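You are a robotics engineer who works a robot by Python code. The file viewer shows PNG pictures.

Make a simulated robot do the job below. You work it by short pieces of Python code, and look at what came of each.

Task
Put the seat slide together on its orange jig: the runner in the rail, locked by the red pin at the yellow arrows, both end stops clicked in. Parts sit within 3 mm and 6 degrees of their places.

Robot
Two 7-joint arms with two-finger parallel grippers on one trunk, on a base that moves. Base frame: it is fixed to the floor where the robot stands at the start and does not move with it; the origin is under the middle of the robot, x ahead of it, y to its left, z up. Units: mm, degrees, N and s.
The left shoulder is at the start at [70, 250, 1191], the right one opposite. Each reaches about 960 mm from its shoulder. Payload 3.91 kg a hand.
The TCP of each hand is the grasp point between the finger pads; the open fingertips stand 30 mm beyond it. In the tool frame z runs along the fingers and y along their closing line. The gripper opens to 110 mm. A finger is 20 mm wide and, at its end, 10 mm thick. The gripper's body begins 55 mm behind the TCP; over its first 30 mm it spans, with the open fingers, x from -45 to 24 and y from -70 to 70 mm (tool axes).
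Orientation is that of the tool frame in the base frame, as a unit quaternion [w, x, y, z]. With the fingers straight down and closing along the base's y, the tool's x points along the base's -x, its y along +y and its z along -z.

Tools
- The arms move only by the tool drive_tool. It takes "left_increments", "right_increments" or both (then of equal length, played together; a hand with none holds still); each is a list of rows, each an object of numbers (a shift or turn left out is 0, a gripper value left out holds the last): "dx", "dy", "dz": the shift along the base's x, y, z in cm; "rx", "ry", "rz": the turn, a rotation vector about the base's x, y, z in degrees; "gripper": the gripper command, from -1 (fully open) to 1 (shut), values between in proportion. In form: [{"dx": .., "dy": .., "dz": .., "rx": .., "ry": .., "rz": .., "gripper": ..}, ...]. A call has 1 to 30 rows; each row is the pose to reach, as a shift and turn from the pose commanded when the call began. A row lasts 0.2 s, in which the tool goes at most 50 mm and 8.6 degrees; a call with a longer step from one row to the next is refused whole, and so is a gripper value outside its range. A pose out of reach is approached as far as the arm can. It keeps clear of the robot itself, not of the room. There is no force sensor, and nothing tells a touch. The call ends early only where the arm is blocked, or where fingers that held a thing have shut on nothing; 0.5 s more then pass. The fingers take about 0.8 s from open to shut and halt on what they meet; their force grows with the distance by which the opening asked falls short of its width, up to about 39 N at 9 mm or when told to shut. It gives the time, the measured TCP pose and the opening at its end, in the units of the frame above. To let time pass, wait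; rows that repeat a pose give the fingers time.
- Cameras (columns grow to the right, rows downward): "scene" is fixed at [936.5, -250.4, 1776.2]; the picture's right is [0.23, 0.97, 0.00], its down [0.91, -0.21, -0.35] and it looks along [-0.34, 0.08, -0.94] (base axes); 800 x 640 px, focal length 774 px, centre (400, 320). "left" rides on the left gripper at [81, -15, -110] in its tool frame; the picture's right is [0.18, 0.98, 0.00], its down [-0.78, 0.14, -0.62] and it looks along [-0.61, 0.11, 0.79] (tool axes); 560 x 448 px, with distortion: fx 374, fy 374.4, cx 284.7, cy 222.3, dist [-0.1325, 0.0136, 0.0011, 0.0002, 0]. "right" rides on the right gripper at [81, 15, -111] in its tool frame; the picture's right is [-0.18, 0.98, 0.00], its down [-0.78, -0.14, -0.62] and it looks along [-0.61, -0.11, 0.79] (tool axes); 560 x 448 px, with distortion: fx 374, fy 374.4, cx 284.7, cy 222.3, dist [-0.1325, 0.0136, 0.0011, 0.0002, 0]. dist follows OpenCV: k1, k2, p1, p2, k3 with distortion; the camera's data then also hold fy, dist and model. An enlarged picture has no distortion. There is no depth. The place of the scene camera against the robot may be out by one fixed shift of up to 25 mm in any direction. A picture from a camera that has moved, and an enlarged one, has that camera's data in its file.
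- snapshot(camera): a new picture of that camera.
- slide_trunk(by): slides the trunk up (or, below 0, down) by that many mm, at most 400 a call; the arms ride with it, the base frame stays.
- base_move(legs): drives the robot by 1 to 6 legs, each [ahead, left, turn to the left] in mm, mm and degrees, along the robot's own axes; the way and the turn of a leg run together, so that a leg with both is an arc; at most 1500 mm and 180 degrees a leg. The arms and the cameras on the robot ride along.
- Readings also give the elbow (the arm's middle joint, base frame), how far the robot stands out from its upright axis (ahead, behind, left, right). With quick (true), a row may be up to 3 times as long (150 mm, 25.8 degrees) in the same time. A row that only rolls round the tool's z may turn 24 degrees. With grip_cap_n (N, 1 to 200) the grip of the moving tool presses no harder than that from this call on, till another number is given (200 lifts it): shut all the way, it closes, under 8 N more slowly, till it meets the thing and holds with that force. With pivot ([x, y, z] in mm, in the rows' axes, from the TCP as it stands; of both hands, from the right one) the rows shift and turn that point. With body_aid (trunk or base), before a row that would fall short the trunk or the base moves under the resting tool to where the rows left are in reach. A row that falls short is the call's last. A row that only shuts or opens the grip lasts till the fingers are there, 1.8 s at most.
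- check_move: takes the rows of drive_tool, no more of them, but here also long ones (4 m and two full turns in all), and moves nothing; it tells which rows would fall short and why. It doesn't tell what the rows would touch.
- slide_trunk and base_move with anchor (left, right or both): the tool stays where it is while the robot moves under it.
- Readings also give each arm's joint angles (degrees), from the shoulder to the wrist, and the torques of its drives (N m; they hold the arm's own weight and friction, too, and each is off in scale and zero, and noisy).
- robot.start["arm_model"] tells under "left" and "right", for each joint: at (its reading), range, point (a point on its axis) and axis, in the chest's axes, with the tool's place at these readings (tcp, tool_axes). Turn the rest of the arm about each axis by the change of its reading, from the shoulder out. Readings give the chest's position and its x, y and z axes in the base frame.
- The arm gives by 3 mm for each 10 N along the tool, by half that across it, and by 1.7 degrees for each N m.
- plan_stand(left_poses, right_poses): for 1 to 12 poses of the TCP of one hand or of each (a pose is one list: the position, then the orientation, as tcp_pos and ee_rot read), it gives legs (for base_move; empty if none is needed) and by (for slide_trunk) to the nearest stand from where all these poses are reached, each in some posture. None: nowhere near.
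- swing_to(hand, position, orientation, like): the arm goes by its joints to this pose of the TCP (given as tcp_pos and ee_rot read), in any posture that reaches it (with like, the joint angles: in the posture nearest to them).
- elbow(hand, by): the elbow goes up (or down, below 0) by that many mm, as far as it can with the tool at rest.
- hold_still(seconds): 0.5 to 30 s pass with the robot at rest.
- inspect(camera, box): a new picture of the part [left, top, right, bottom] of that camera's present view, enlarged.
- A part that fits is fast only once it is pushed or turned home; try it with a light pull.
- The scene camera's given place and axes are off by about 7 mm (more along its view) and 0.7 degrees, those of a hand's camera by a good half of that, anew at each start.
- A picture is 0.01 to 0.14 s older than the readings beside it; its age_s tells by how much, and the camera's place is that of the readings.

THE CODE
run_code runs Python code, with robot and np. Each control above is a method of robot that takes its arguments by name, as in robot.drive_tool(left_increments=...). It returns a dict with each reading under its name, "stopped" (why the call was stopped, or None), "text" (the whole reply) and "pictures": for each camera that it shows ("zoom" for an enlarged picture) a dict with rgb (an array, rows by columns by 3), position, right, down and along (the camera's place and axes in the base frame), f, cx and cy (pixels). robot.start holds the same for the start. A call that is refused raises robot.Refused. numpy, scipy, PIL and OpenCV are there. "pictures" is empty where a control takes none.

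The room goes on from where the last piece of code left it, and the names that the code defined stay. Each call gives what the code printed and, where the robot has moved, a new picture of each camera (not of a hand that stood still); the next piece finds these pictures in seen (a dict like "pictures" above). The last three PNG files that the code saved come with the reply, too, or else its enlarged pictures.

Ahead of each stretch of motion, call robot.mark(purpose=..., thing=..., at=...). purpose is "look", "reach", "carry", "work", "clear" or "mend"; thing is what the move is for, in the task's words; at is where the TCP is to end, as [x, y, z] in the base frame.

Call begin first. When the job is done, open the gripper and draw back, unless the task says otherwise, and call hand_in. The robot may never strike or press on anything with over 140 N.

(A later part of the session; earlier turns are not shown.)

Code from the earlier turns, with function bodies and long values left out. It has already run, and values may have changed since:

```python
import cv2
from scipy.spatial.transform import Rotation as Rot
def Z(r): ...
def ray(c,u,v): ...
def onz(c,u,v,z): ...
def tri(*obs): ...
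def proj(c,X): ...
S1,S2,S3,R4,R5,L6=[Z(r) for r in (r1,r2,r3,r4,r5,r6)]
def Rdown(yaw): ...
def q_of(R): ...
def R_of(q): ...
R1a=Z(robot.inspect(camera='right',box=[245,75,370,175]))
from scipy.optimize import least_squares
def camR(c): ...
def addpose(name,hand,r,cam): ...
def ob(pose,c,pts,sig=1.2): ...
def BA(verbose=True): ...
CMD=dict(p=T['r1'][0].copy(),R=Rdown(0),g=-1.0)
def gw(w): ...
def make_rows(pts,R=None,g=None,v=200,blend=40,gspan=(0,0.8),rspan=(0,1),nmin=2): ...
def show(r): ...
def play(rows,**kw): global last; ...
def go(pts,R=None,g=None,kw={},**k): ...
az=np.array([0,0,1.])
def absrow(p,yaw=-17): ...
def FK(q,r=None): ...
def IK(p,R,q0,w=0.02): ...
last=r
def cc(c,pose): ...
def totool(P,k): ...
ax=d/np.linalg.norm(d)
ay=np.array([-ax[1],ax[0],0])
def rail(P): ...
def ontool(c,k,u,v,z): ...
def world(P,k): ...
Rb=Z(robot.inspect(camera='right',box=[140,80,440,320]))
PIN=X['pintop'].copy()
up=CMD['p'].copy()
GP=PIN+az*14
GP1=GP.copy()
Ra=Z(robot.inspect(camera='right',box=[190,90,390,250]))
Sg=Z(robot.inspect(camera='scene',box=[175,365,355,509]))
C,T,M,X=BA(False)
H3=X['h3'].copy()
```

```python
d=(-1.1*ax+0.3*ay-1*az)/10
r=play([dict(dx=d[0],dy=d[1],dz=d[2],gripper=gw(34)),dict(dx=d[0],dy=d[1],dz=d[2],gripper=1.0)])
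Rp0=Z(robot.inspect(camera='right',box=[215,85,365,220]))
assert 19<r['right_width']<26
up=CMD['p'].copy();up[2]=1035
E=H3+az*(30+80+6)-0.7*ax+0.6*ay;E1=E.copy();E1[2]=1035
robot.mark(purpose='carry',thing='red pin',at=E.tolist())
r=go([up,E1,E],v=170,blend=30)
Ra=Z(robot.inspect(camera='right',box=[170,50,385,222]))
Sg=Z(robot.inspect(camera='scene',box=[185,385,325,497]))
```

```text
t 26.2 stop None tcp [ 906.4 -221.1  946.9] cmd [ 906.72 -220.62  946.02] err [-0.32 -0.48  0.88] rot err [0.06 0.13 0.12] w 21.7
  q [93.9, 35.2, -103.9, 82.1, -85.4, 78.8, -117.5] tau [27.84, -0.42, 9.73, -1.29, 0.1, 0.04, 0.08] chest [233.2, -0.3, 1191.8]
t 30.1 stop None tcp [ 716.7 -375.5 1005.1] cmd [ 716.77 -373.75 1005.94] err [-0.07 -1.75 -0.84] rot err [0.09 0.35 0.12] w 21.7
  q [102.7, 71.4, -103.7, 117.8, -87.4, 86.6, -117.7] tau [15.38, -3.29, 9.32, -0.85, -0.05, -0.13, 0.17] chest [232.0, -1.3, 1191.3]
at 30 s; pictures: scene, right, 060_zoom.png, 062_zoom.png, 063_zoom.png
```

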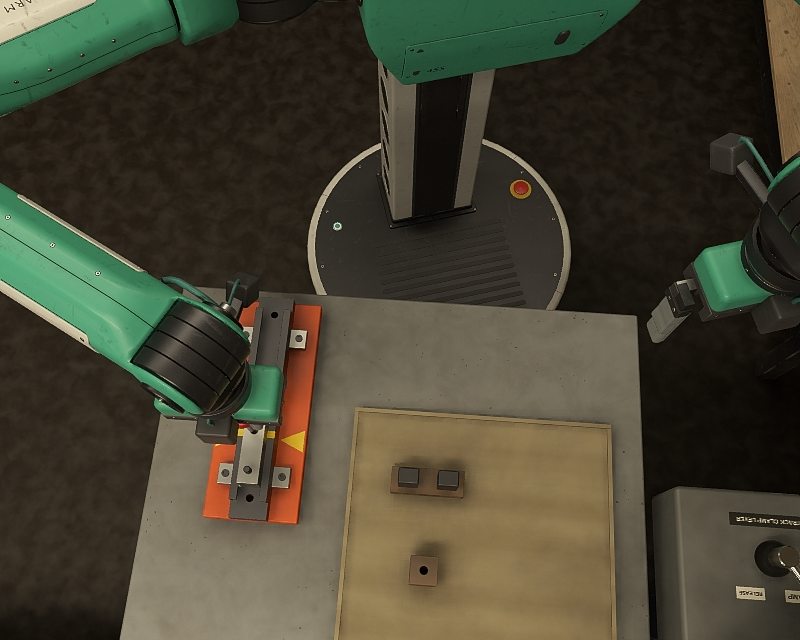

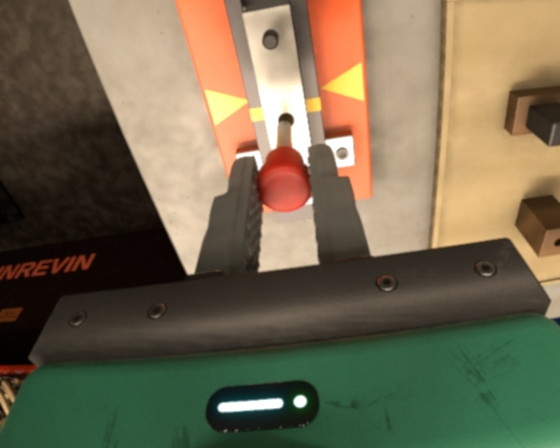

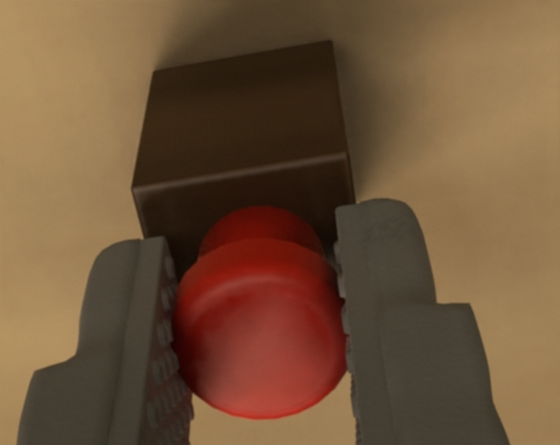

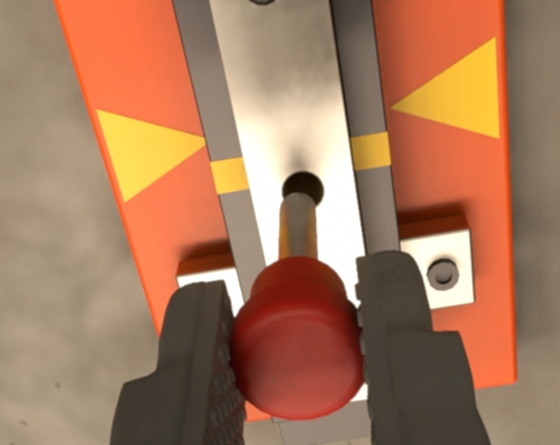

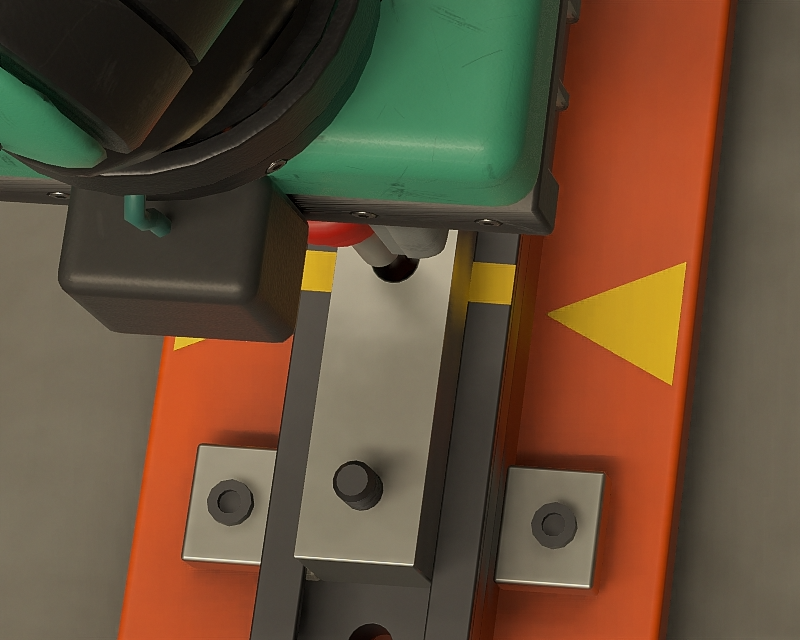

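```python
addpose('r7','right',last,seen['right']);R7a=Ra;S7a=Sg
R7b=Z(robot.inspect(camera='right',box=[245,95,325,159]))
S7b=Z(robot.inspect(camera='scene',box=[228,412,278,452]))
print(R7b['f'],S7b['f'])
```

```text
2523.3 12377.5
at 30 s; pictures: 065_zoom.png, 066_zoom.png
```

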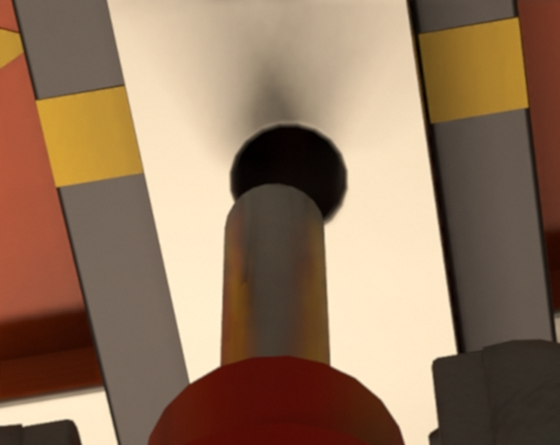

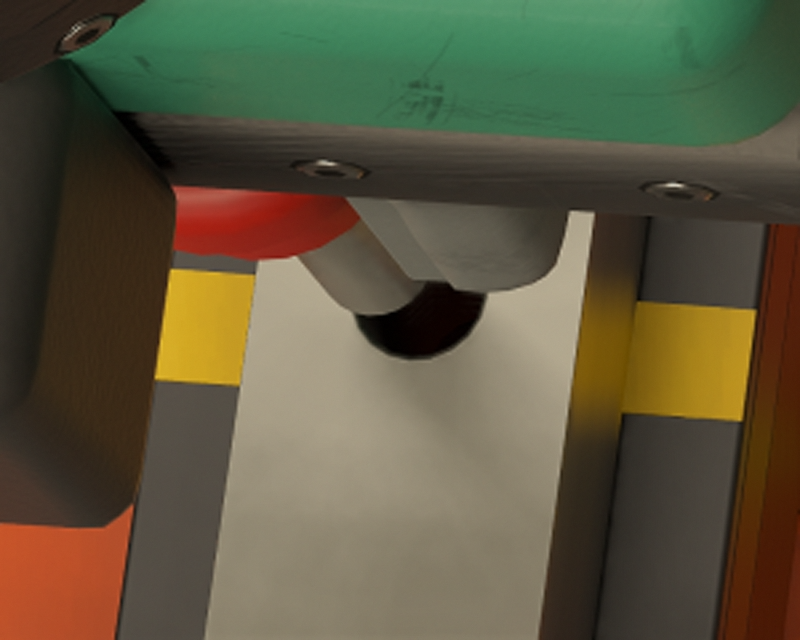

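```python
ob('r7',R7a,dict(arrowLtop=(96,109),arrowLbot=(125,203),arrowRtop=(496,37),arrowRbot=(500,139)),1.2)
ob('r7',R7b,dict(r7hole=(289,178),r7tip=(274,230),ymR1=(517,17),ymR2=(528,107),ymR3=(432,123)),2.5)
ob('scene',S7b,dict(r7hole=(420,294),r7tip=(376,261),ymR1=(756,310),ymR2=(742,421)),3)
C,T,M,X=BA(False);H3=X['h3'].copy()
for k in('r7hole','r7tip','ymR1','ymR2'):print(k,rail(X[k]),totool(X[k],'r7'))
print('tcp',rail(T['r7'][0]),'cmd',rail(CMD['p']),T['r7'][1].apply([0,0,1])@np.array([ax,ay,az]).T*57.3)
for z in (13,14,15):print('head',ontool(R7a,'r7',297,366,z),ontool(Rp0,'r7',261,343,z))
```

```text
r7hole [-0.05  0.54 29.83] [ 0.31  1.16 85.7 ]
r7tip [-0.12 -0.76 39.99] [ 0.41 -0.14 75.53]
ymR1 [-3.98 21.42 12.75] [  4.08  22.06 102.78]
ymR2 [ 4.14 21.44 12.71] [ -4.04  22.02 102.81]
tcp [  0.4   -0.64 115.52] cmd [ -0.7    0.58 116.08] [ -0.09   0.02 -57.3 ]
head [ 0.68 -0.26 13.  ] [ 1.48  0.08 13.  ]
head [ 0.04 -0.37 14.  ] [ 0.85 -0.03 14.  ]
head [-0.59 -0.49 15.  ] [ 0.21 -0.14 15.  ]
at 30 s; pictures: none, as the robot has not moved
```

```python
p1=CMD['p']+ay*1.1+ax*0.05-az*4;p2=p1-az*46.2
robot.mark(purpose='work',thing='red pin',at=p2.tolist())
r=go([p1,p2],v=32,blend=2)
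Ra=Z(robot.inspect(camera='right',box=[170,80,385,252]))
Sg=Z(robot.inspect(camera='scene',box=[215,400,305,472]))
```

```text
t 32.6 stop None tcp [ 716.7 -374.5  957. ] cmd [ 717.14 -372.71  955.74] err [-0.44 -1.79  1.26] rot err [-0.28  0.18  0.12] w 21.7
  q [99.0, 70.5, -107.5, 117.5, -91.9, 80.7, -116.7] tau [16.44, -3.04, 9.71, 0.84, 0.42, -0.67, 0.13] chest [231.8, -1.7, 1191.6]
at 33 s; pictures: scene, right, 068_zoom.png, 069_zoom.png
```

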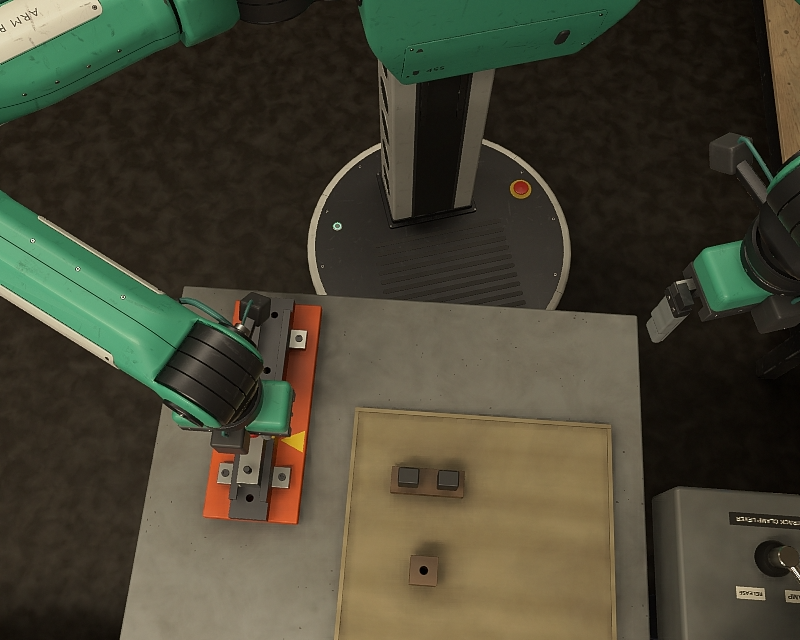

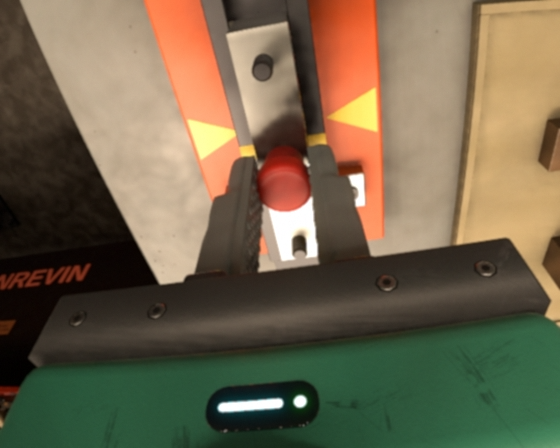

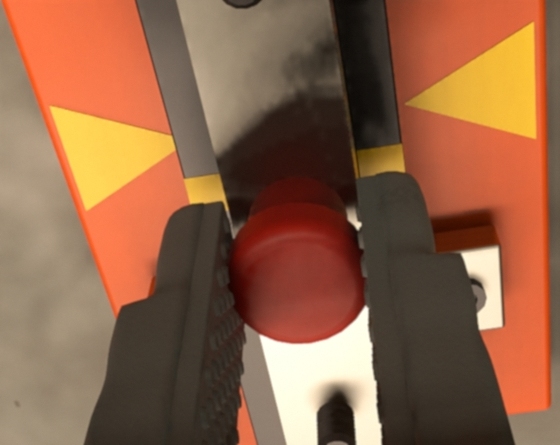

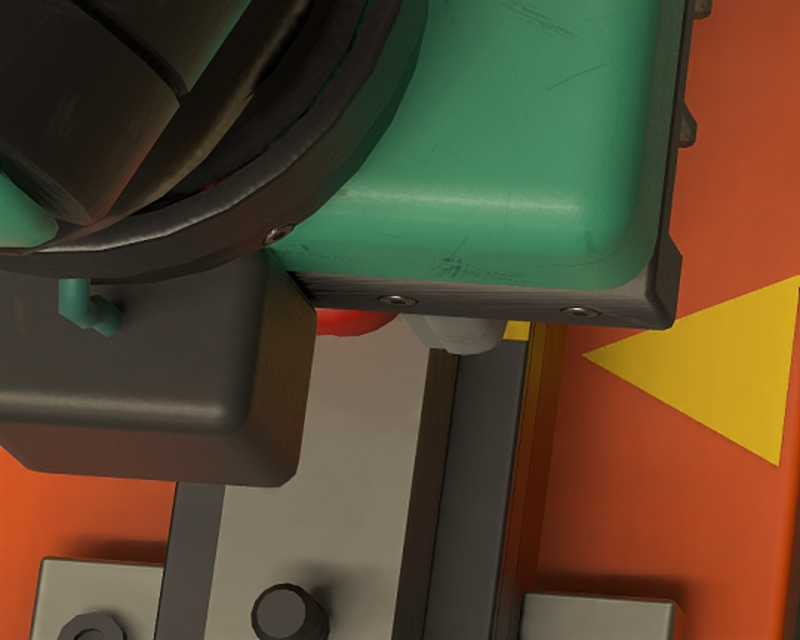

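```python
def loc(c,pts,r=None):
    # hand pose from known points in a hand picture
    r=r or last;p0=np.array(r['right_tcp_pos']);R0=R_of(r['right_ee_rot']);t,Rm=M['right']
    def f(x):
        p=p0+x[:3];R=Rot.from_rotvec(x[3:],degrees=True)*R0;Rc=(R*Rm).as_matrix()
        d=dict(c);d.update(position=p+R.apply(t),right=Rc[:,0],down=Rc[:,1],along=Rc[:,2])
        return np.r_[np.concatenate([proj(d,X[k] if isinstance(k,str) else k)-np.array(v) for k,v in pts.items()])/1.0,x[:3]/1.2,x[3:]/0.1]
    s=least_squares(f,np.zeros(6));return (p0+s.x[:3],Rot.from_rotvec(s.x[3:],degrees=True)*R0),s.fun[:-6]
T['a'],e=loc(Ra,dict(arrowLtop=(48,105),arrowLbot=(86,211),arrowRtop=(534,21),arrowRbot=(536.5,139),ymR1=(402,143)))
print(rail(T['a'][0]),e,'head',ontool(Ra,'a',297,290,14))
robot.mark(purpose='work',thing='red pin',at=(CMD['p']-az*6).tolist())
r=go([CMD['p']-az*6],v=15)
Ra=Z(robot.inspect(camera='right',box=[170,80,385,252]))
```

```text
Traceback (most recent call last):
  File "code31", line 11, in <module>
    print(rail(T['a'][0]),e,'head',ontool(Ra,'a',297,290,14))
                                   ~~~~~~^^^^^^^^^^^^^^^^^^^
  File "code21", line 8, in ontool
    p,d=ray(cc(c,k),u,v);p=totool(p,k);d=T[k][1].inv().apply(d);return p+d*(z-p[2])/d[2]
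            ~~^^^^^
  File "code15", line 14, in cc
    p,R=C[pose];d=dict(c);d.update(position=p,right=R[:,0],down=R[:,1],along=R[:,2]);return d
        ~^^^^^^
KeyError: 'a'
at 33 s; pictures: none, as the robot has not moved
```

```python
def setT(k,Tk):
    T[k]=Tk;C[k]=(Tk[0]+Tk[1].apply(M['right'][0]),(Tk[1]*M['right'][1]).as_matrix())
setT('a',T['a'])
print(rail(T['a'][0]),e,'head',ontool(Ra,'a',297,290,14))
robot.mark(purpose='work',thing='red pin',at=(CMD['p']-az*6).tolist())
r=go([CMD['p']-az*6],v=15)
Ra=Z(robot.inspect(camera='right',box=[170,80,385,252]))
```

```text
[-0.17  1.11 65.89] [ 0.64 -0.43  0.08 -0.02  0.16  0.12  0.24 -0.3  -0.81  0.45] head [-0.22 -0.42 14.  ]
t 33.6 stop None tcp [ 716.7 -374.4  956.9] cmd [ 717.14 -372.71  949.74] err [-0.44 -1.69  7.16] rot err [-0.19  0.05  0.12] w 21.7
  q [98.8, 70.4, -107.4, 117.2, -92.0, 80.6, -116.9] tau [9.23, -3.32, 4.69, -0.1, 0.01, -1.08, 0.09] chest [229.6, -1.1, 1191.0]
at 34 s; pictures: scene, 072_zoom.png
```

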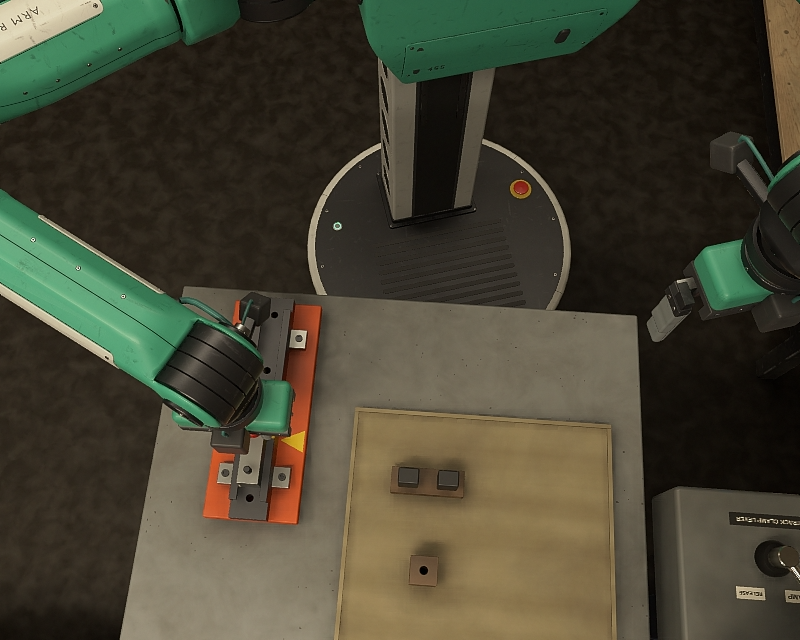

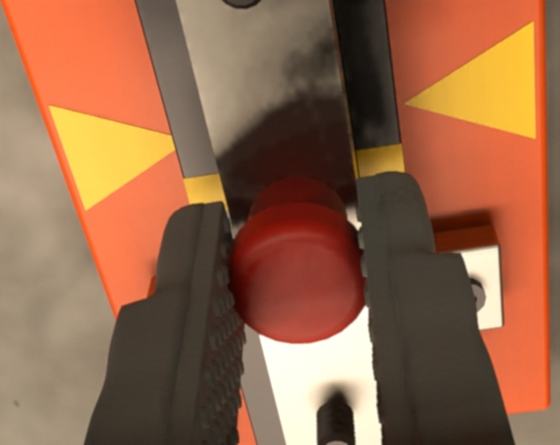

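```python
robot.mark(purpose='work',thing='red pin',at=(CMD['p']+az*8.5).tolist())
r=go([CMD['p']+az*8.5],v=20)
Ra=Z(robot.inspect(camera='right',box=[170,80,385,252]))
```

```text
t 34.8 stop None tcp [ 717.5 -374.6  957.2] cmd [ 717.14 -372.71  958.24] err [ 0.36 -1.89 -1.04] rot err [-0.28  0.18  0.12] w 21.7
  q [99.0, 70.5, -107.1, 117.4, -91.7, 81.1, -116.8] tau [17.15, -3.27, 10.27, 0.94, 0.27, -0.67, 0.19] chest [232.6, -1.4, 1192.2]
at 35 s; pictures: scene, 075_zoom.png
```

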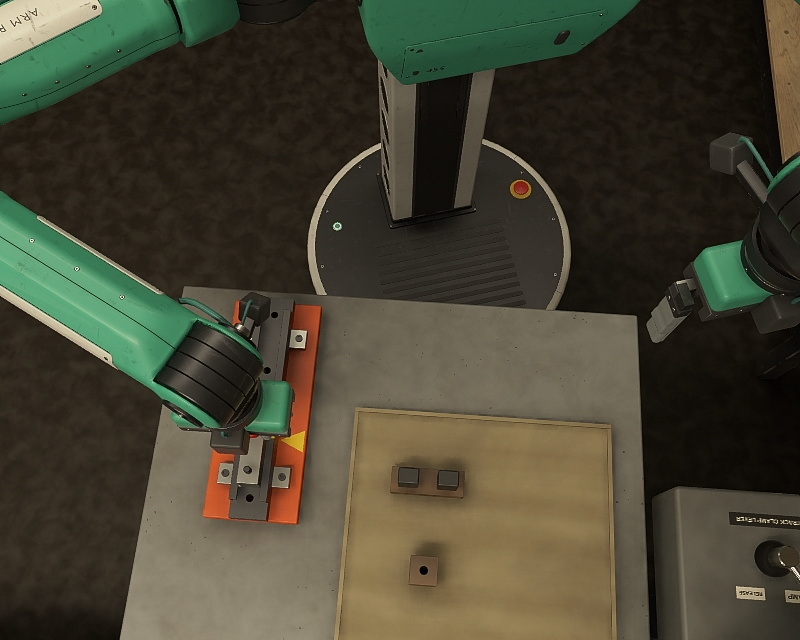

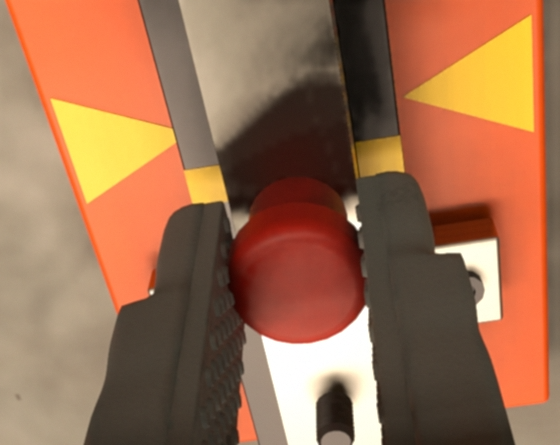

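```python
Tk,e=loc(Ra,dict(arrowLtop=(49.5,98),arrowLbot=(87,203),arrowRtop=(532,14),arrowRbot=(534.5,132),ymR1=(400.5,135)))
print(rail(Tk[0]),e)
Sg2=Z(robot.inspect(camera='scene',box=[215,400,305,472]))
Rb=Z(robot.inspect(camera='right',box=[160,0,400,192]))
```

```text
[ 0.55  1.11 68.05] [ 0.26 -0.63 -0.12  0.69  0.23  0.22  0.41 -0.38 -0.55  0.18]
at 35 s; pictures: 077_zoom.png, 078_zoom.png
```

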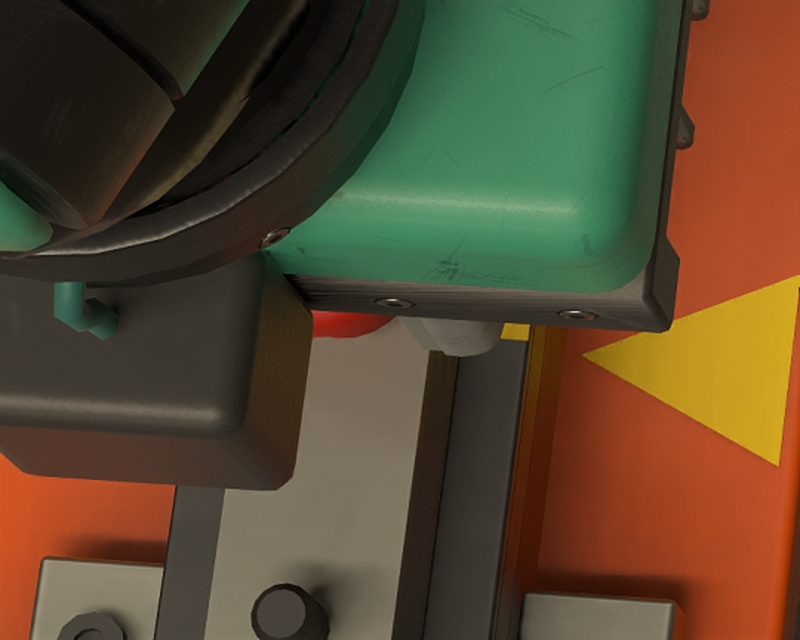

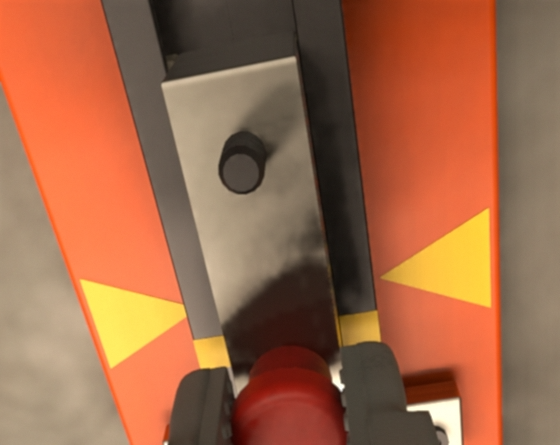

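```python
p1=CMD['p']+az*18-ay*0.5
p2=p1.copy();p2[2]=956.1-12
robot.mark(purpose='work',thing='red pin',at=[float(p2[0]),float(p2[1]),956.0])
r=go([p1],v=50)
r=go([p2],v=35)
Ra=Z(robot.inspect(camera='right',box=[170,80,385,252]))
p3=p2.copy();p3[2]=957.7
r=go([p3],v=25)
Rb=Z(robot.inspect(camera='right',box=[170,80,385,252]))
```

```text
t 35.7 stop None tcp [ 718.3 -373.6  976.3] cmd [ 716.99 -373.19  976.24] err [ 1.31 -0.41  0.06] rot err [0.19 0.22 0.12] w 21.7
  q [100.3, 71.0, -105.7, 117.6, -90.0, 83.0, -117.4] tau [16.7, -1.8, 9.75, -0.59, -0.05, -0.02, 0.13] chest [232.6, -1.0, 1192.3]
t 37.3 stop None tcp [ 716.8 -373.5  955.9] cmd [ 716.99 -373.19  944.1 ] err [-0.19 -0.31 11.8 ] rot err [-0.11 -0.2   0.  ] w 21.7
  q [97.7, 70.6, -106.3, 117.1, -92.4, 80.6, -117.1] tau [4.05, -3.49, 0.6, 0.84, 0.45, -1.1, 0.17] chest [230.4, -0.8, 1192.7]
t 38.8 stop None tcp [ 717.6 -374.2  957. ] cmd [ 716.99 -373.19  957.7 ] err [ 0.61 -1.01 -0.7 ] rot err [-0.14  0.39  0.12] w 21.7
  q [99.8, 70.4, -108.1, 117.3, -91.5, 80.7, -116.9] tau [16.77, -2.27, 10.6, 0.4, 0.29, -0.5, 0.09] chest [232.3, -1.0, 1190.1]
at 39 s; pictures: scene, 081_zoom.png, 083_zoom.png
```

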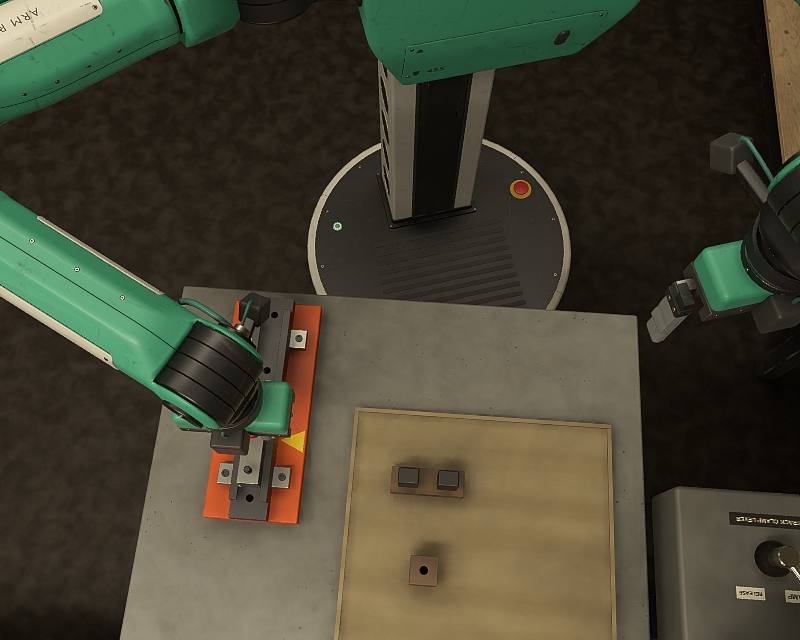

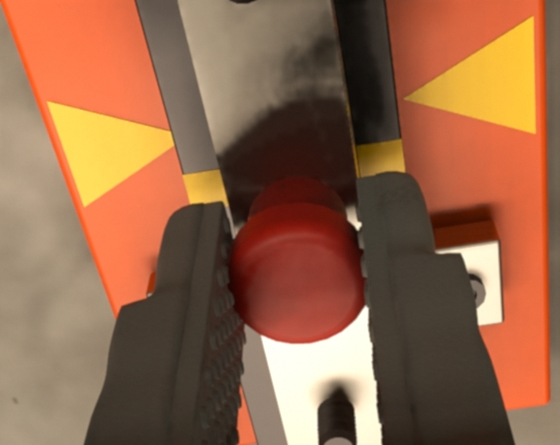

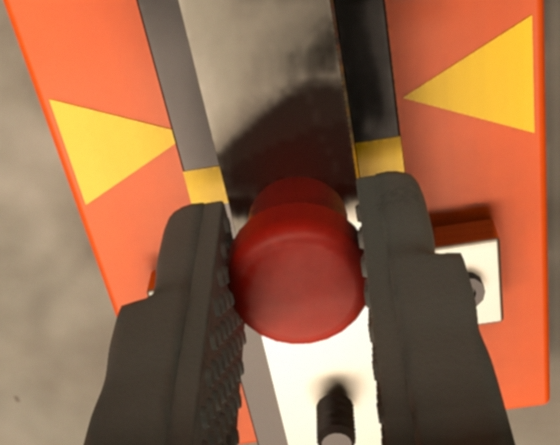

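```python
def ycorner(c,guess):
    # arrow corners from line fits of the yellow triangles
    im=c['rgb'].astype(float);y=im[...,1]/(im[...,0]+1)
    out={}
    g=cv2.GaussianBlur(y.astype(np.float32),(0,0),0.8)
    pts=np.array(list(guess.values()),np.float32).reshape(-1,1,2)
    p=cv2.cornerSubPix(g,pts,(7,7),(1,1),(3,50,0.001)).reshape(-1,2)
    return dict(zip(guess,p))
ga=ycorner(Ra,dict(arrowLtop=(46,101),arrowLbot=(84,207),arrowRtop=(533,16),arrowRbot=(535.5,134)))
gb=ycorner(Rb,dict(arrowLtop=(48,99),arrowLbot=(86,205),arrowRtop=(532,14),arrowRbot=(534.5,133)))
for c,g in((Ra,ga),(Rb,gb)):
    Tk,e=loc(c,g);print(g,rail(Tk[0]),e)
```

```text
{'arrowLtop': array([ 46., 101.], dtype=float32), 'arrowLbot': array([ 84., 207.], dtype=float32), 'arrowRtop': array([533.56,  15.22], dtype=float32), 'arrowRbot': array([535.9 , 133.35], dtype=float32)} [ 1.23  1.16 65.97] [ 0.42 -1.    0.12  0.21 -0.44  0.23  0.07  0.57]
{'arrowLtop': array([48., 99.], dtype=float32), 'arrowLbot': array([ 86., 205.], dtype=float32), 'arrowRtop': array([532.17,  14.51], dtype=float32), 'arrowRbot': array([534.59, 132.39], dtype=float32)} [ 0.96  1.15 67.38] [ 0.37 -0.49 -0.34  0.22 -0.18  0.22  0.27  0.15]
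at 39 s; pictures: none, as the robot has not moved
```

```python
up=CMD['p'].copy();up[2]=1000
robot.mark(purpose='clear',thing='red pin',at=up.tolist())
r=play([dict(dz=-0.2),dict(dz=-0.2,gripper=gw(35))])
GA=X['stopA']+az*15-0.5*ax;GA1=GA.copy();GA1[2]=1000
robot.mark(purpose='reach',thing='end stop',at=GA.tolist())
r=go([up,GA1,GA],v=170,blend=30)
Ra=Z(robot.inspect(camera='right',box=[200,70,450,270]))
Sg=Z(robot.inspect(camera='scene',box=[185,385,345,513]))
Sh=Z(robot.inspect(camera='scene',box=[370,445,480,533]))
```

```text
t 39.5 stop None tcp [ 717.5 -373.1  956.2] cmd [ 716.99 -373.19  955.7 ] err [0.51 0.09 0.5 ] rot err [-0.02  0.37  0.12] w 34.3
  q [99.6, 70.5, -108.0, 117.4, -91.6, 80.5, -117.0] tau [15.74, -1.52, 9.55, 0.35, 0.0, -0.12, 0.14] chest [232.5, -0.5, 1190.2]
t 42.6 stop None tcp [ 804.9 -213.4  929.2] cmd [ 805.31 -214.02  928.43] err [-0.41  0.62  0.77] rot err [-0.02  0.37  0.12] w 34.3
  q [94.6, 43.2, -106.6, 103.3, -90.0, 76.2, -103.9] tau [24.73, 0.23, 9.96, 0.02, 0.03, -0.09, 0.14] chest [233.9, -1.5, 1191.0]
at 43 s; pictures: scene, right, 087_zoom.png, 088_zoom.png, 089_zoom.png
```

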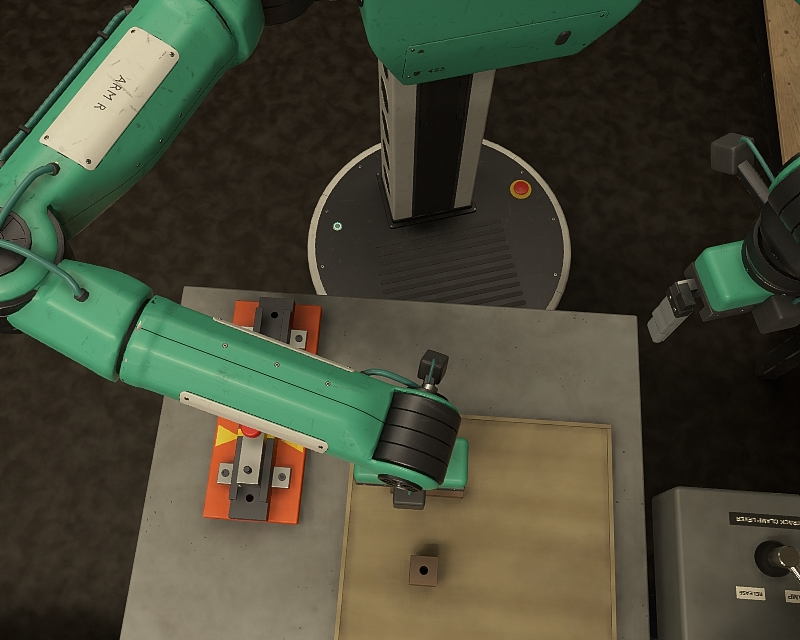

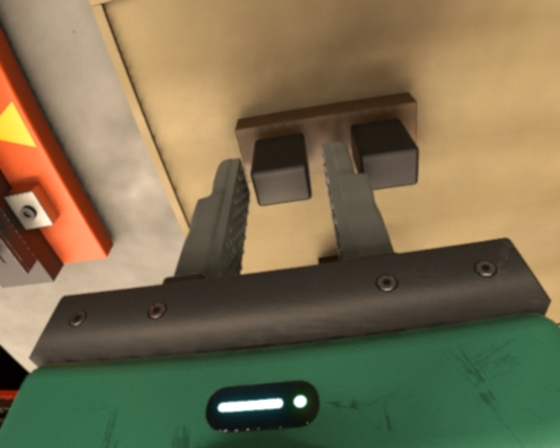

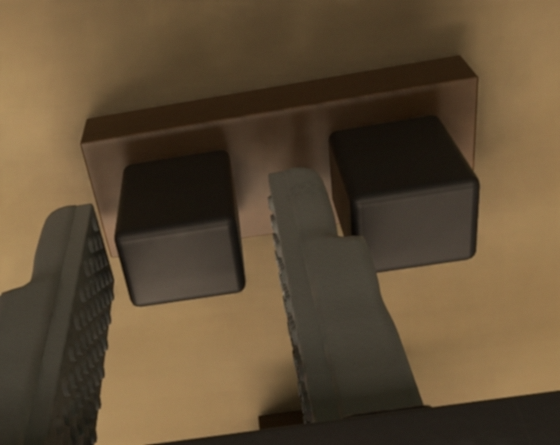

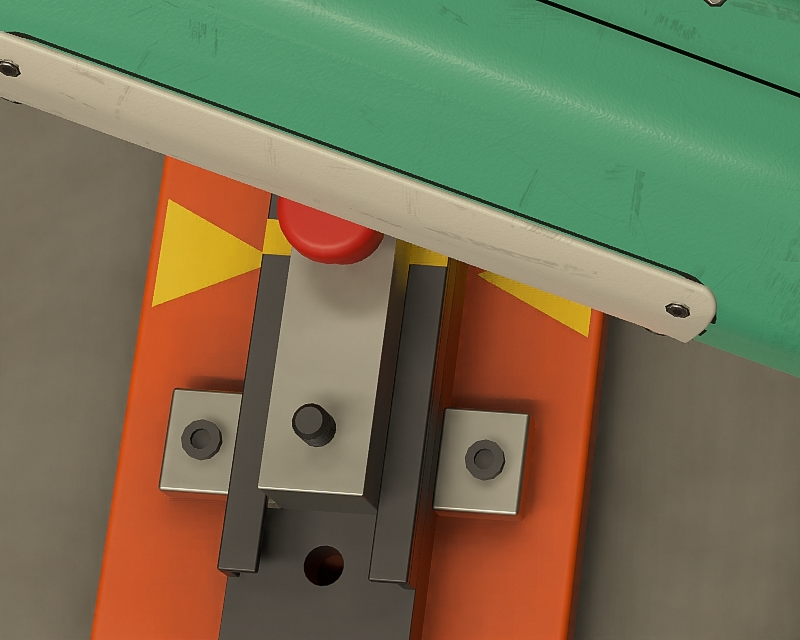

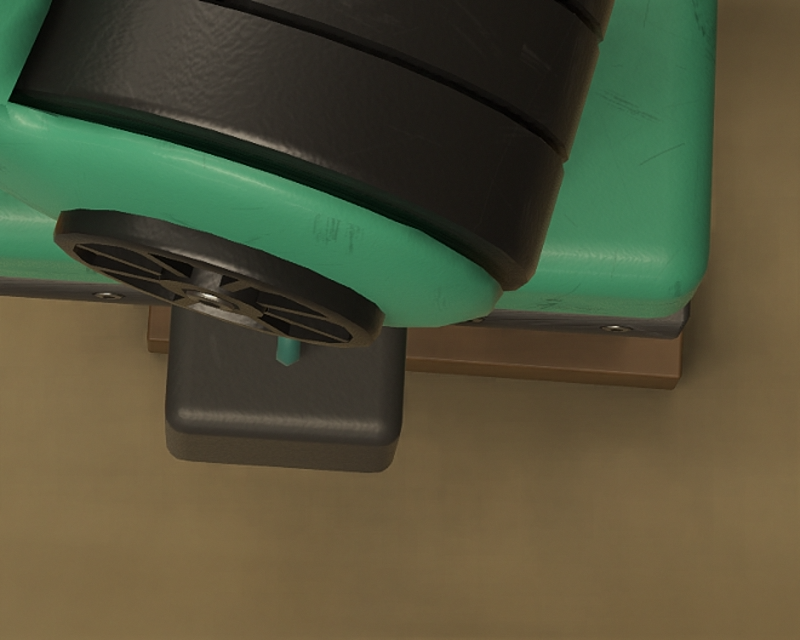

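```python
addpose('r8','right',last,seen['right']);R8a=Ra
ob('r8',Ra,dict(blockTL=(81,144),blockTR=(478,76),blockTRb=(460,55)),1.2)
ob('r8',Ra,dict(stopA=(182,267),stopB=(416,229)),2)
ob('r8',seen['right'],dict(arrowRtop=(13,101),arrowRbot=(36,148),farR=(53,280)),1)
C,T,M,X=BA(False);H3=X['h3'].copy()
print(totool(X['stopA'],'r8'),totool(X['stopB'],'r8'),totool(X['blockTL'],'r8'),totool(X['blockTR'],'r8'),T['r8'][0]-CMD['p'])
zb=totool(X['blockTL'],'r8')[2]
print([ontool(Ra,'r8',u,v,zb) for u,v in[(124,165),(229,150)]],[ontool(Ra,'r8',u,v,16.5) for u,v in[(133,307),(245,291)]])
print([rail(onz(cc(Sg,'scene'),u,v,H3[2]+30)) for u,v in [(258,487),(363,495)]])
```

```text
[ 0.1  -1.14 16.09] [-0.05 43.81 16.02] [ 15.   -20.83  48.75] [14.5  63.79 48.56] [0.89 0.93 0.73]
[array([  8.28, -12.75,  48.75]), array([ 7.57, 10.74, 48.75])] [array([ -7.77, -12.66,  16.5 ]), array([-8.02, 10.17, 16.5 ])]
[array([ 59.46, -11.2 ,  30.  ]), array([59.6, 12.3, 30. ])]
at 43 s; pictures: none, as the robot has not moved
```

```python
d=(-1.0*ay-1.5*az)/10
r=play([dict(dx=d[0],dy=d[1],dz=d[2],gripper=gw(30)),dict(dx=d[0],dy=d[1],dz=d[2],gripper=1.0)])
Rs0=Z(robot.inspect(camera='right',box=[200,70,400,230]));rs0=r
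assert 19<r['right_width']<26
up=CMD['p'].copy();up[2]=1002
E=X['h4']+az*68+0.3*ax+0.8*ay;E1=E.copy();E1[2]=1002
robot.mark(purpose='carry',thing='end stop',at=E.tolist())
r=go([up,E1,E],v=150,blend=30)
Ra=Z(robot.inspect(camera='right',box=[200,70,400,230]))
Sg=Z(robot.inspect(camera='scene',box=[180,420,480,660-20]))
```

```text
t 43.2 stop None tcp [ 806.  -213.6  927.4] cmd [ 805.01 -214.98  926.93] err [0.99 1.38 0.47] rot err [-0.02  0.37  0.12] w 22.5
  q [94.5, 43.3, -106.6, 103.2, -90.1, 76.0, -104.0] tau [23.03, 0.25, 8.59, -0.07, 0.09, 0.13, 0.12] chest [233.7, -1.3, 1191.0]
t 46.3 stop None tcp [ 786.7 -394.   957.3] cmd [ 786.52 -394.72  957.86] err [ 0.18  0.72 -0.56] rot err [-0.02  0.37  0.25] w 22.5
  q [99.3, 64.4, -107.6, 103.7, -88.5, 80.1, -124.9] tau [19.63, -1.74, 10.18, -0.14, -0.03, -0.11, 0.17] chest [231.9, -1.8, 1188.3]
at 46 s; pictures: scene, right, 092_zoom.png, 094_zoom.png, 095_zoom.png
```

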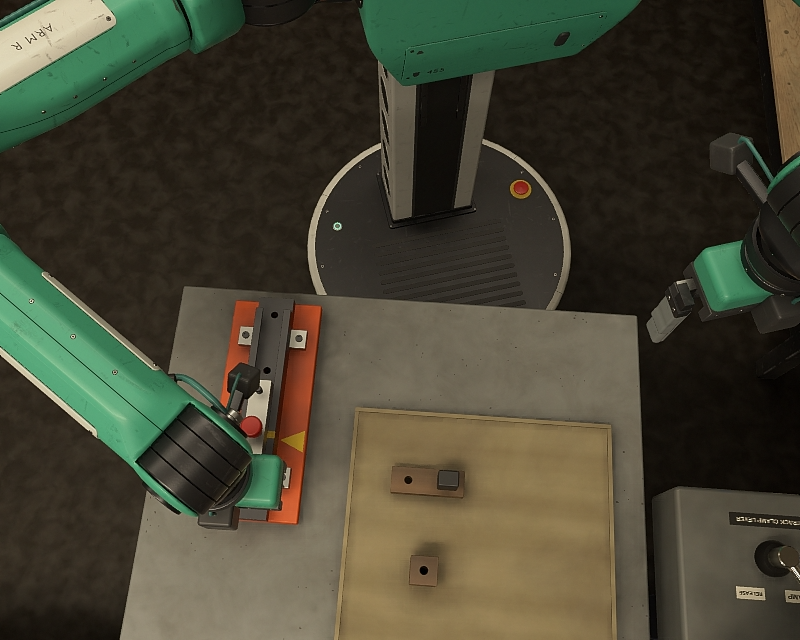

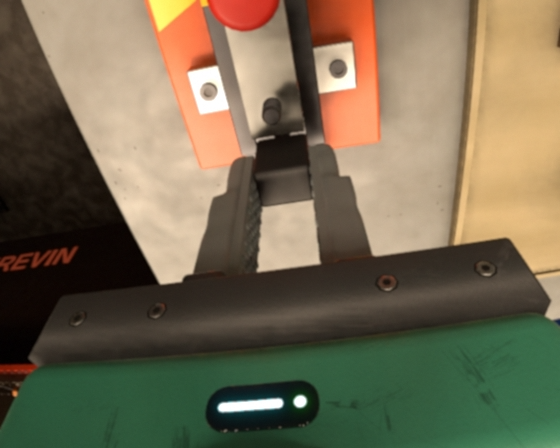

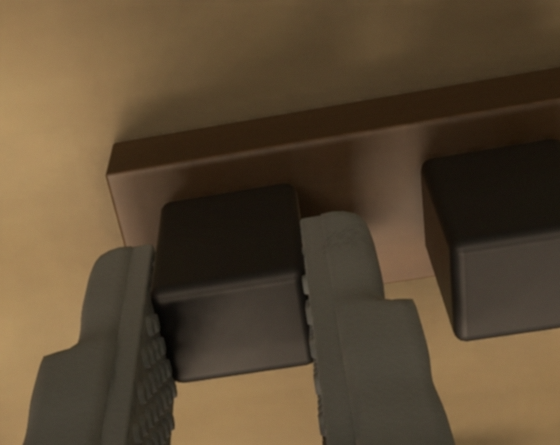

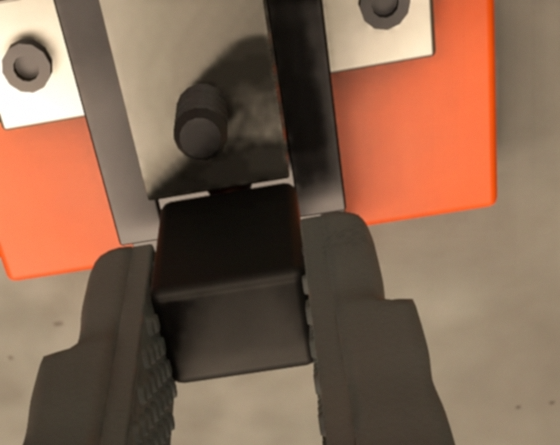

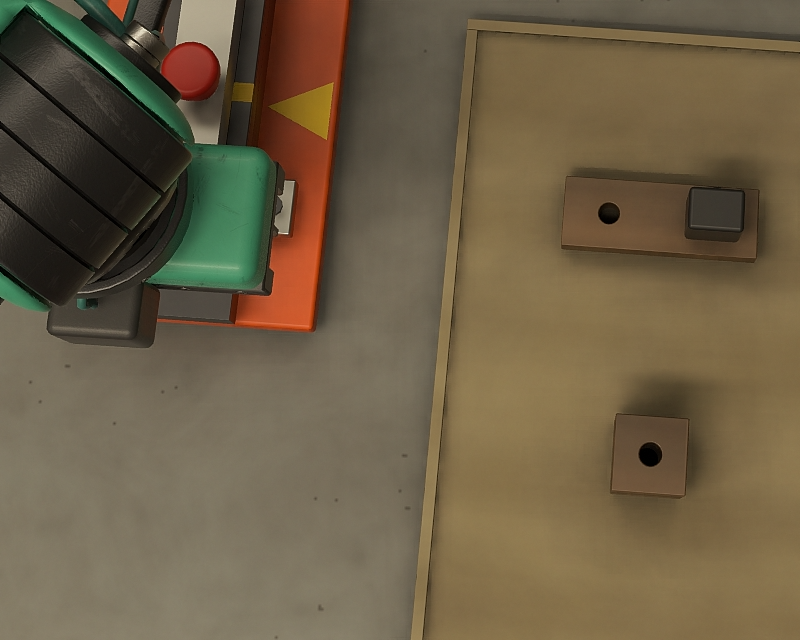

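```python
R9a=Ra
hA=onz(cc(Sg,'scene'),608.5,213,X['blockTL'][2]);print('holder hole',hA,X['stopA'])
Tk,e=loc(Rs0,dict(blockTL=(106,176)),rs0);setT('g',Tk);print('hole in tool at grip',totool(hA,'g'),totool(X['stopA'],'g'))
R9b=Z(robot.inspect(camera='right',box=[140,0,390,200]))
R9c=Z(robot.inspect(camera='right',box=[230,100,335,184]))
```

```text
holder hole [ 805.41 -214.4   880.46] [ 805.76 -214.19  913.07]
hole in tool at grip [ 0.58 -0.39 47.16] [ 0.36 -0.16 14.56]
at 46 s; pictures: 097_zoom.png, 098_zoom.png
```

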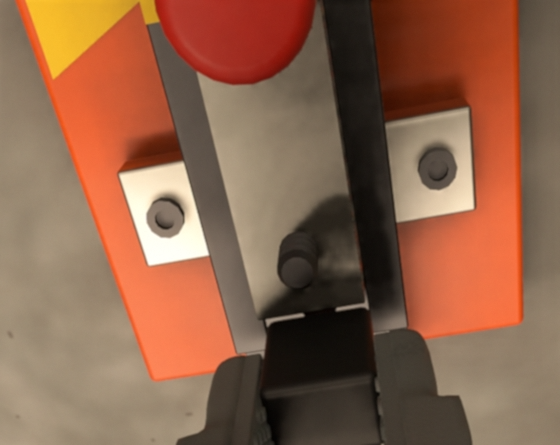

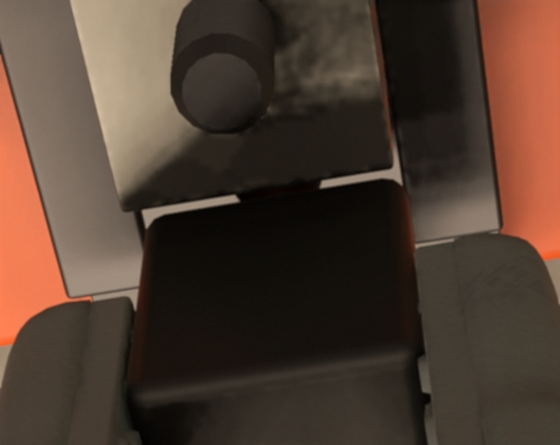

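```python
pegT=(totool(hA,'g')+totool(X['stopA'],'g'))/2
addpose('r9','right',last,seen['right'])
ob('r9',R9b,dict(arrowLbot=(53,79),boltC=(165.5,218.5),boltD=(438,170)),1.5)
ob('r9',R9c,dict(flipLout=(67,298),flipRout=(502,231)),2)
ob('scene',S2,dict(clCa=(220,279),clCb=(208,368),clDa=(536,301),clDb=(528,391)))
ob('r1',R1a,dict(clCa=(131,197),clCb=(123,273),clDa=(420,228),clDb=(406,302)))
ob('r9',R9b,dict(clCa=(118,172),clCb=(147,266),clDa=(470,106),clDb=(476,209)))
C,T,M,X=BA(True);H3=X['h3'].copy()
print('h4 in tool',totool(X['h4'],'r9'),'peg',pegT,'tcp',rail(T['r9'][0]),'cmd',rail(CMD['p']))
print([T['r9'][1].apply(e)@np.array([ax,ay,az]).T*57.3 for e in np.eye(3)])
print([ontool(R9c,'r9',u,v,46.5) for u,v in[(147,219),(403,180)]],[rail(onz(cc(R9c,'r9'),u,v,H3[2])) for u,v in [(238,199),(320,185)]])
```

```text
scene [-0.07 -7.   12.58  0.07 -0.45  0.11] 
right [ 1.07 -0.46 -3.81 -0.22  0.12 -0.04] 
left [ 1.44  3.3   2.94  0.36  0.33 -0.13] [-0.35  0.03]
r0 [ 1.02  0.46 -0.24 -0.02  0.02 -0.01]
l0 [ 0.39  0.61 -0.35 -0.02  0.01 -0.01]
r1 [ 0.68 -0.97 -0.38  0.03  0.01 -0.09]
l1 [-0.2  -0.28 -0.26 -0.04 -0.   -0.01]
r2 [0.1  0.33 0.64 0.04 0.02 0.13]
r3 [ 0.3   0.98  0.17  0.   -0.05  0.09]
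r4 [ 0.27 -0.65 -0.22 -0.01 -0.03  0.02]
r5 [-0.12 -0.16 -0.07  0.06  0.03  0.1 ]
r6 [ 0.12  0.91 -0.04 -0.02  0.02  0.1 ]
r7 [ 0.71  0.29  0.25  0.03 -0.03  0.07]
r8 [ 1.28  0.3  -0.07 -0.02 -0.07  0.13]
r9 [ 0.94 -0.61  0.4   0.01 -0.04  0.03]
rms 0.4785303422030028 [('scene', 'farR', [-2.5, -0.4])]
h4 in tool [ 1.32 -1.12 67.88] peg [ 0.47 -0.28 30.86] tcp [73.29  1.3  67.87] cmd [72.25  0.86 68.04]
[array([-57.3 ,  -0.46,   0.06]), array([-0.46, 57.3 , -0.11]), array([ -0.06,  -0.11, -57.3 ])]
[array([  8.72, -11.58,  46.5 ]), array([ 8.25, 11.68, 46.5 ])] [array([73.8, -4.3,  0. ]), array([73.73,  4.15,  0.  ])]
at 46 s; pictures: none, as the robot has not moved
```

```python
p1=CMD['p']-0.85*ax-1.1*ay-az*3;p2=p1-az*17.9
robot.mark(purpose='work',thing='end stop',at=p2.tolist())
r=go([p1,p2],Rot.from_euler('z',-0.4,degrees=True)*CMD['R'],v=22,blend=1.5)
zseat=p2[2]
Ra=Z(robot.inspect(camera='right',box=[140,20,390,220]))
```

```text
t 48.1 stop None tcp [ 784.7 -394.8  938.2] cmd [ 785.38 -395.53  936.96] err [-0.68  0.73  1.24] rot err [-0.11 -0.2  -0.05] w 22.5
  q [97.2, 64.4, -108.0, 103.7, -90.2, 77.8, -124.1] tau [18.07, -2.15, 9.56, -0.39, 0.12, -0.33, 0.09] chest [231.7, -1.7, 1188.4]
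at 48 s; pictures: scene, right, 100_zoom.png
```

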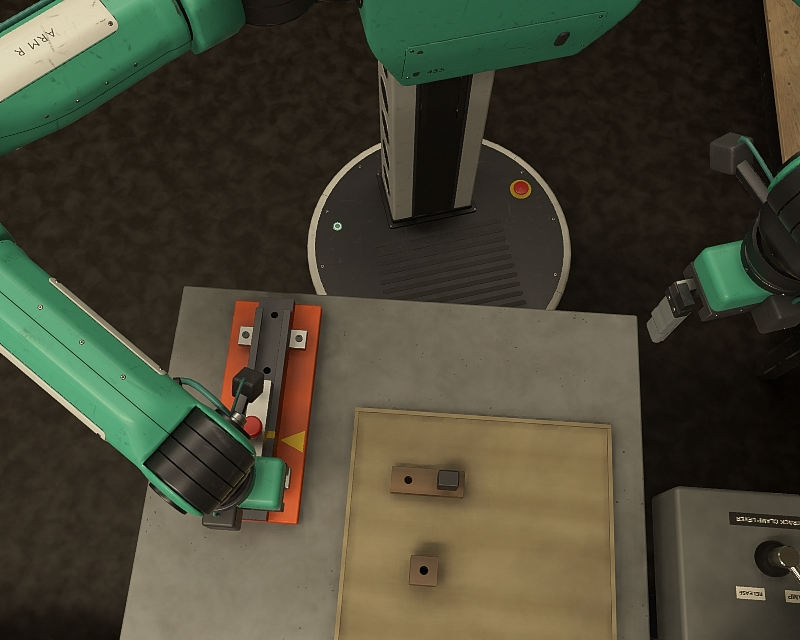

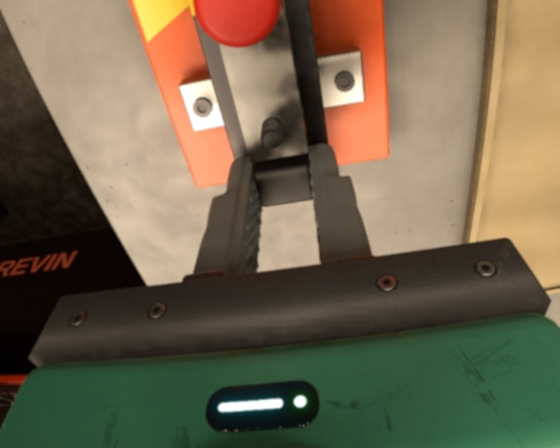

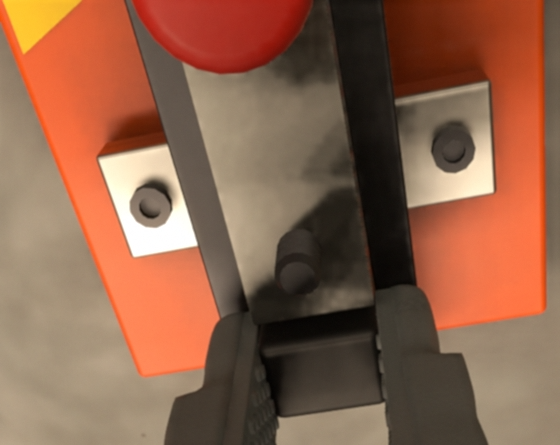

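```python
g0=dict(arrowLbot=(23,55),clCa=(97,157),clCb=(132,258),clDa=(490,80),clDb=(496,193),boltC=(150.5,207),boltD=(454.5,150))
Tk,e=loc(Ra,g0);print(rail(Tk[0]),e);Rbefore=Ra
def track(c0,c1,g):
    a=cv2.cvtColor(c0['rgb'],cv2.COLOR_RGB2GRAY).astype(np.float32);b=cv2.cvtColor(c1['rgb'],cv2.COLOR_RGB2GRAY).astype(np.float32);out={}
    for k,(u,v) in g.items():
        t=cv2.getRectSubPix(a,(31,31),(float(u),float(v)));s=cv2.getRectSubPix(b,(81,81),(float(u),float(v)))
        m=cv2.matchTemplate(s,t,cv2.TM_CCOEFF_NORMED);j,i=np.unravel_index(m[1:-1,1:-1].argmax(),(49,49));j+=1;i+=1
        dx=.5*(m[j,i-1]-m[j,i+1])/(m[j,i-1]-2*m[j,i]+m[j,i+1]);dy=.5*(m[j-1,i]-m[j+1,i])/(m[j-1,i]-2*m[j,i]+m[j+1,i])
        out[k]=(u+i-25+dx,v+j-25+dy)
    return out
robot.mark(purpose='work',thing='end stop',at=CMD['p'].tolist())
r=go([CMD['p']-az*11],v=18)
Ra=Z(robot.inspect(camera='right',box=[140,20,390,220]))
Tk,e=loc(Ra,track(Rbefore,Ra,g0));print(rail(Tk[0]),e,track(Rbefore,Ra,dict(s=(290,414))))
```

```text
[72.26  0.46 48.15] [ 0.27 -0.48 -0.41  1.    0.51  0.17 -0.66  0.21  0.81 -1.37 -0.09 -0.15 -0.27  0.75]
t 49.3 stop None tcp [ 786.8 -394.1  937. ] cmd [ 785.38 -395.53  925.96] err [ 1.42  1.43 11.04] rot err [-0.06  0.14 -0.05] w 22.5
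  q [96.7, 64.2, -107.8, 103.0, -90.0, 77.8, -124.6] tau [6.62, -3.12, 1.52, 0.12, -0.14, -1.13, 0.17] chest [230.1, 0.1, 1188.8]
[72.42  0.02 46.95] [ 0.2  -0.33 -0.45  0.87  0.48  0.36 -0.59  0.11  0.84 -1.29 -0.17 -0.32 -0.42  0.59] {'s': (np.float64(289.9842741843313), np.float64(414.0306512452662))}
at 49 s; pictures: scene, 103_zoom.png
```

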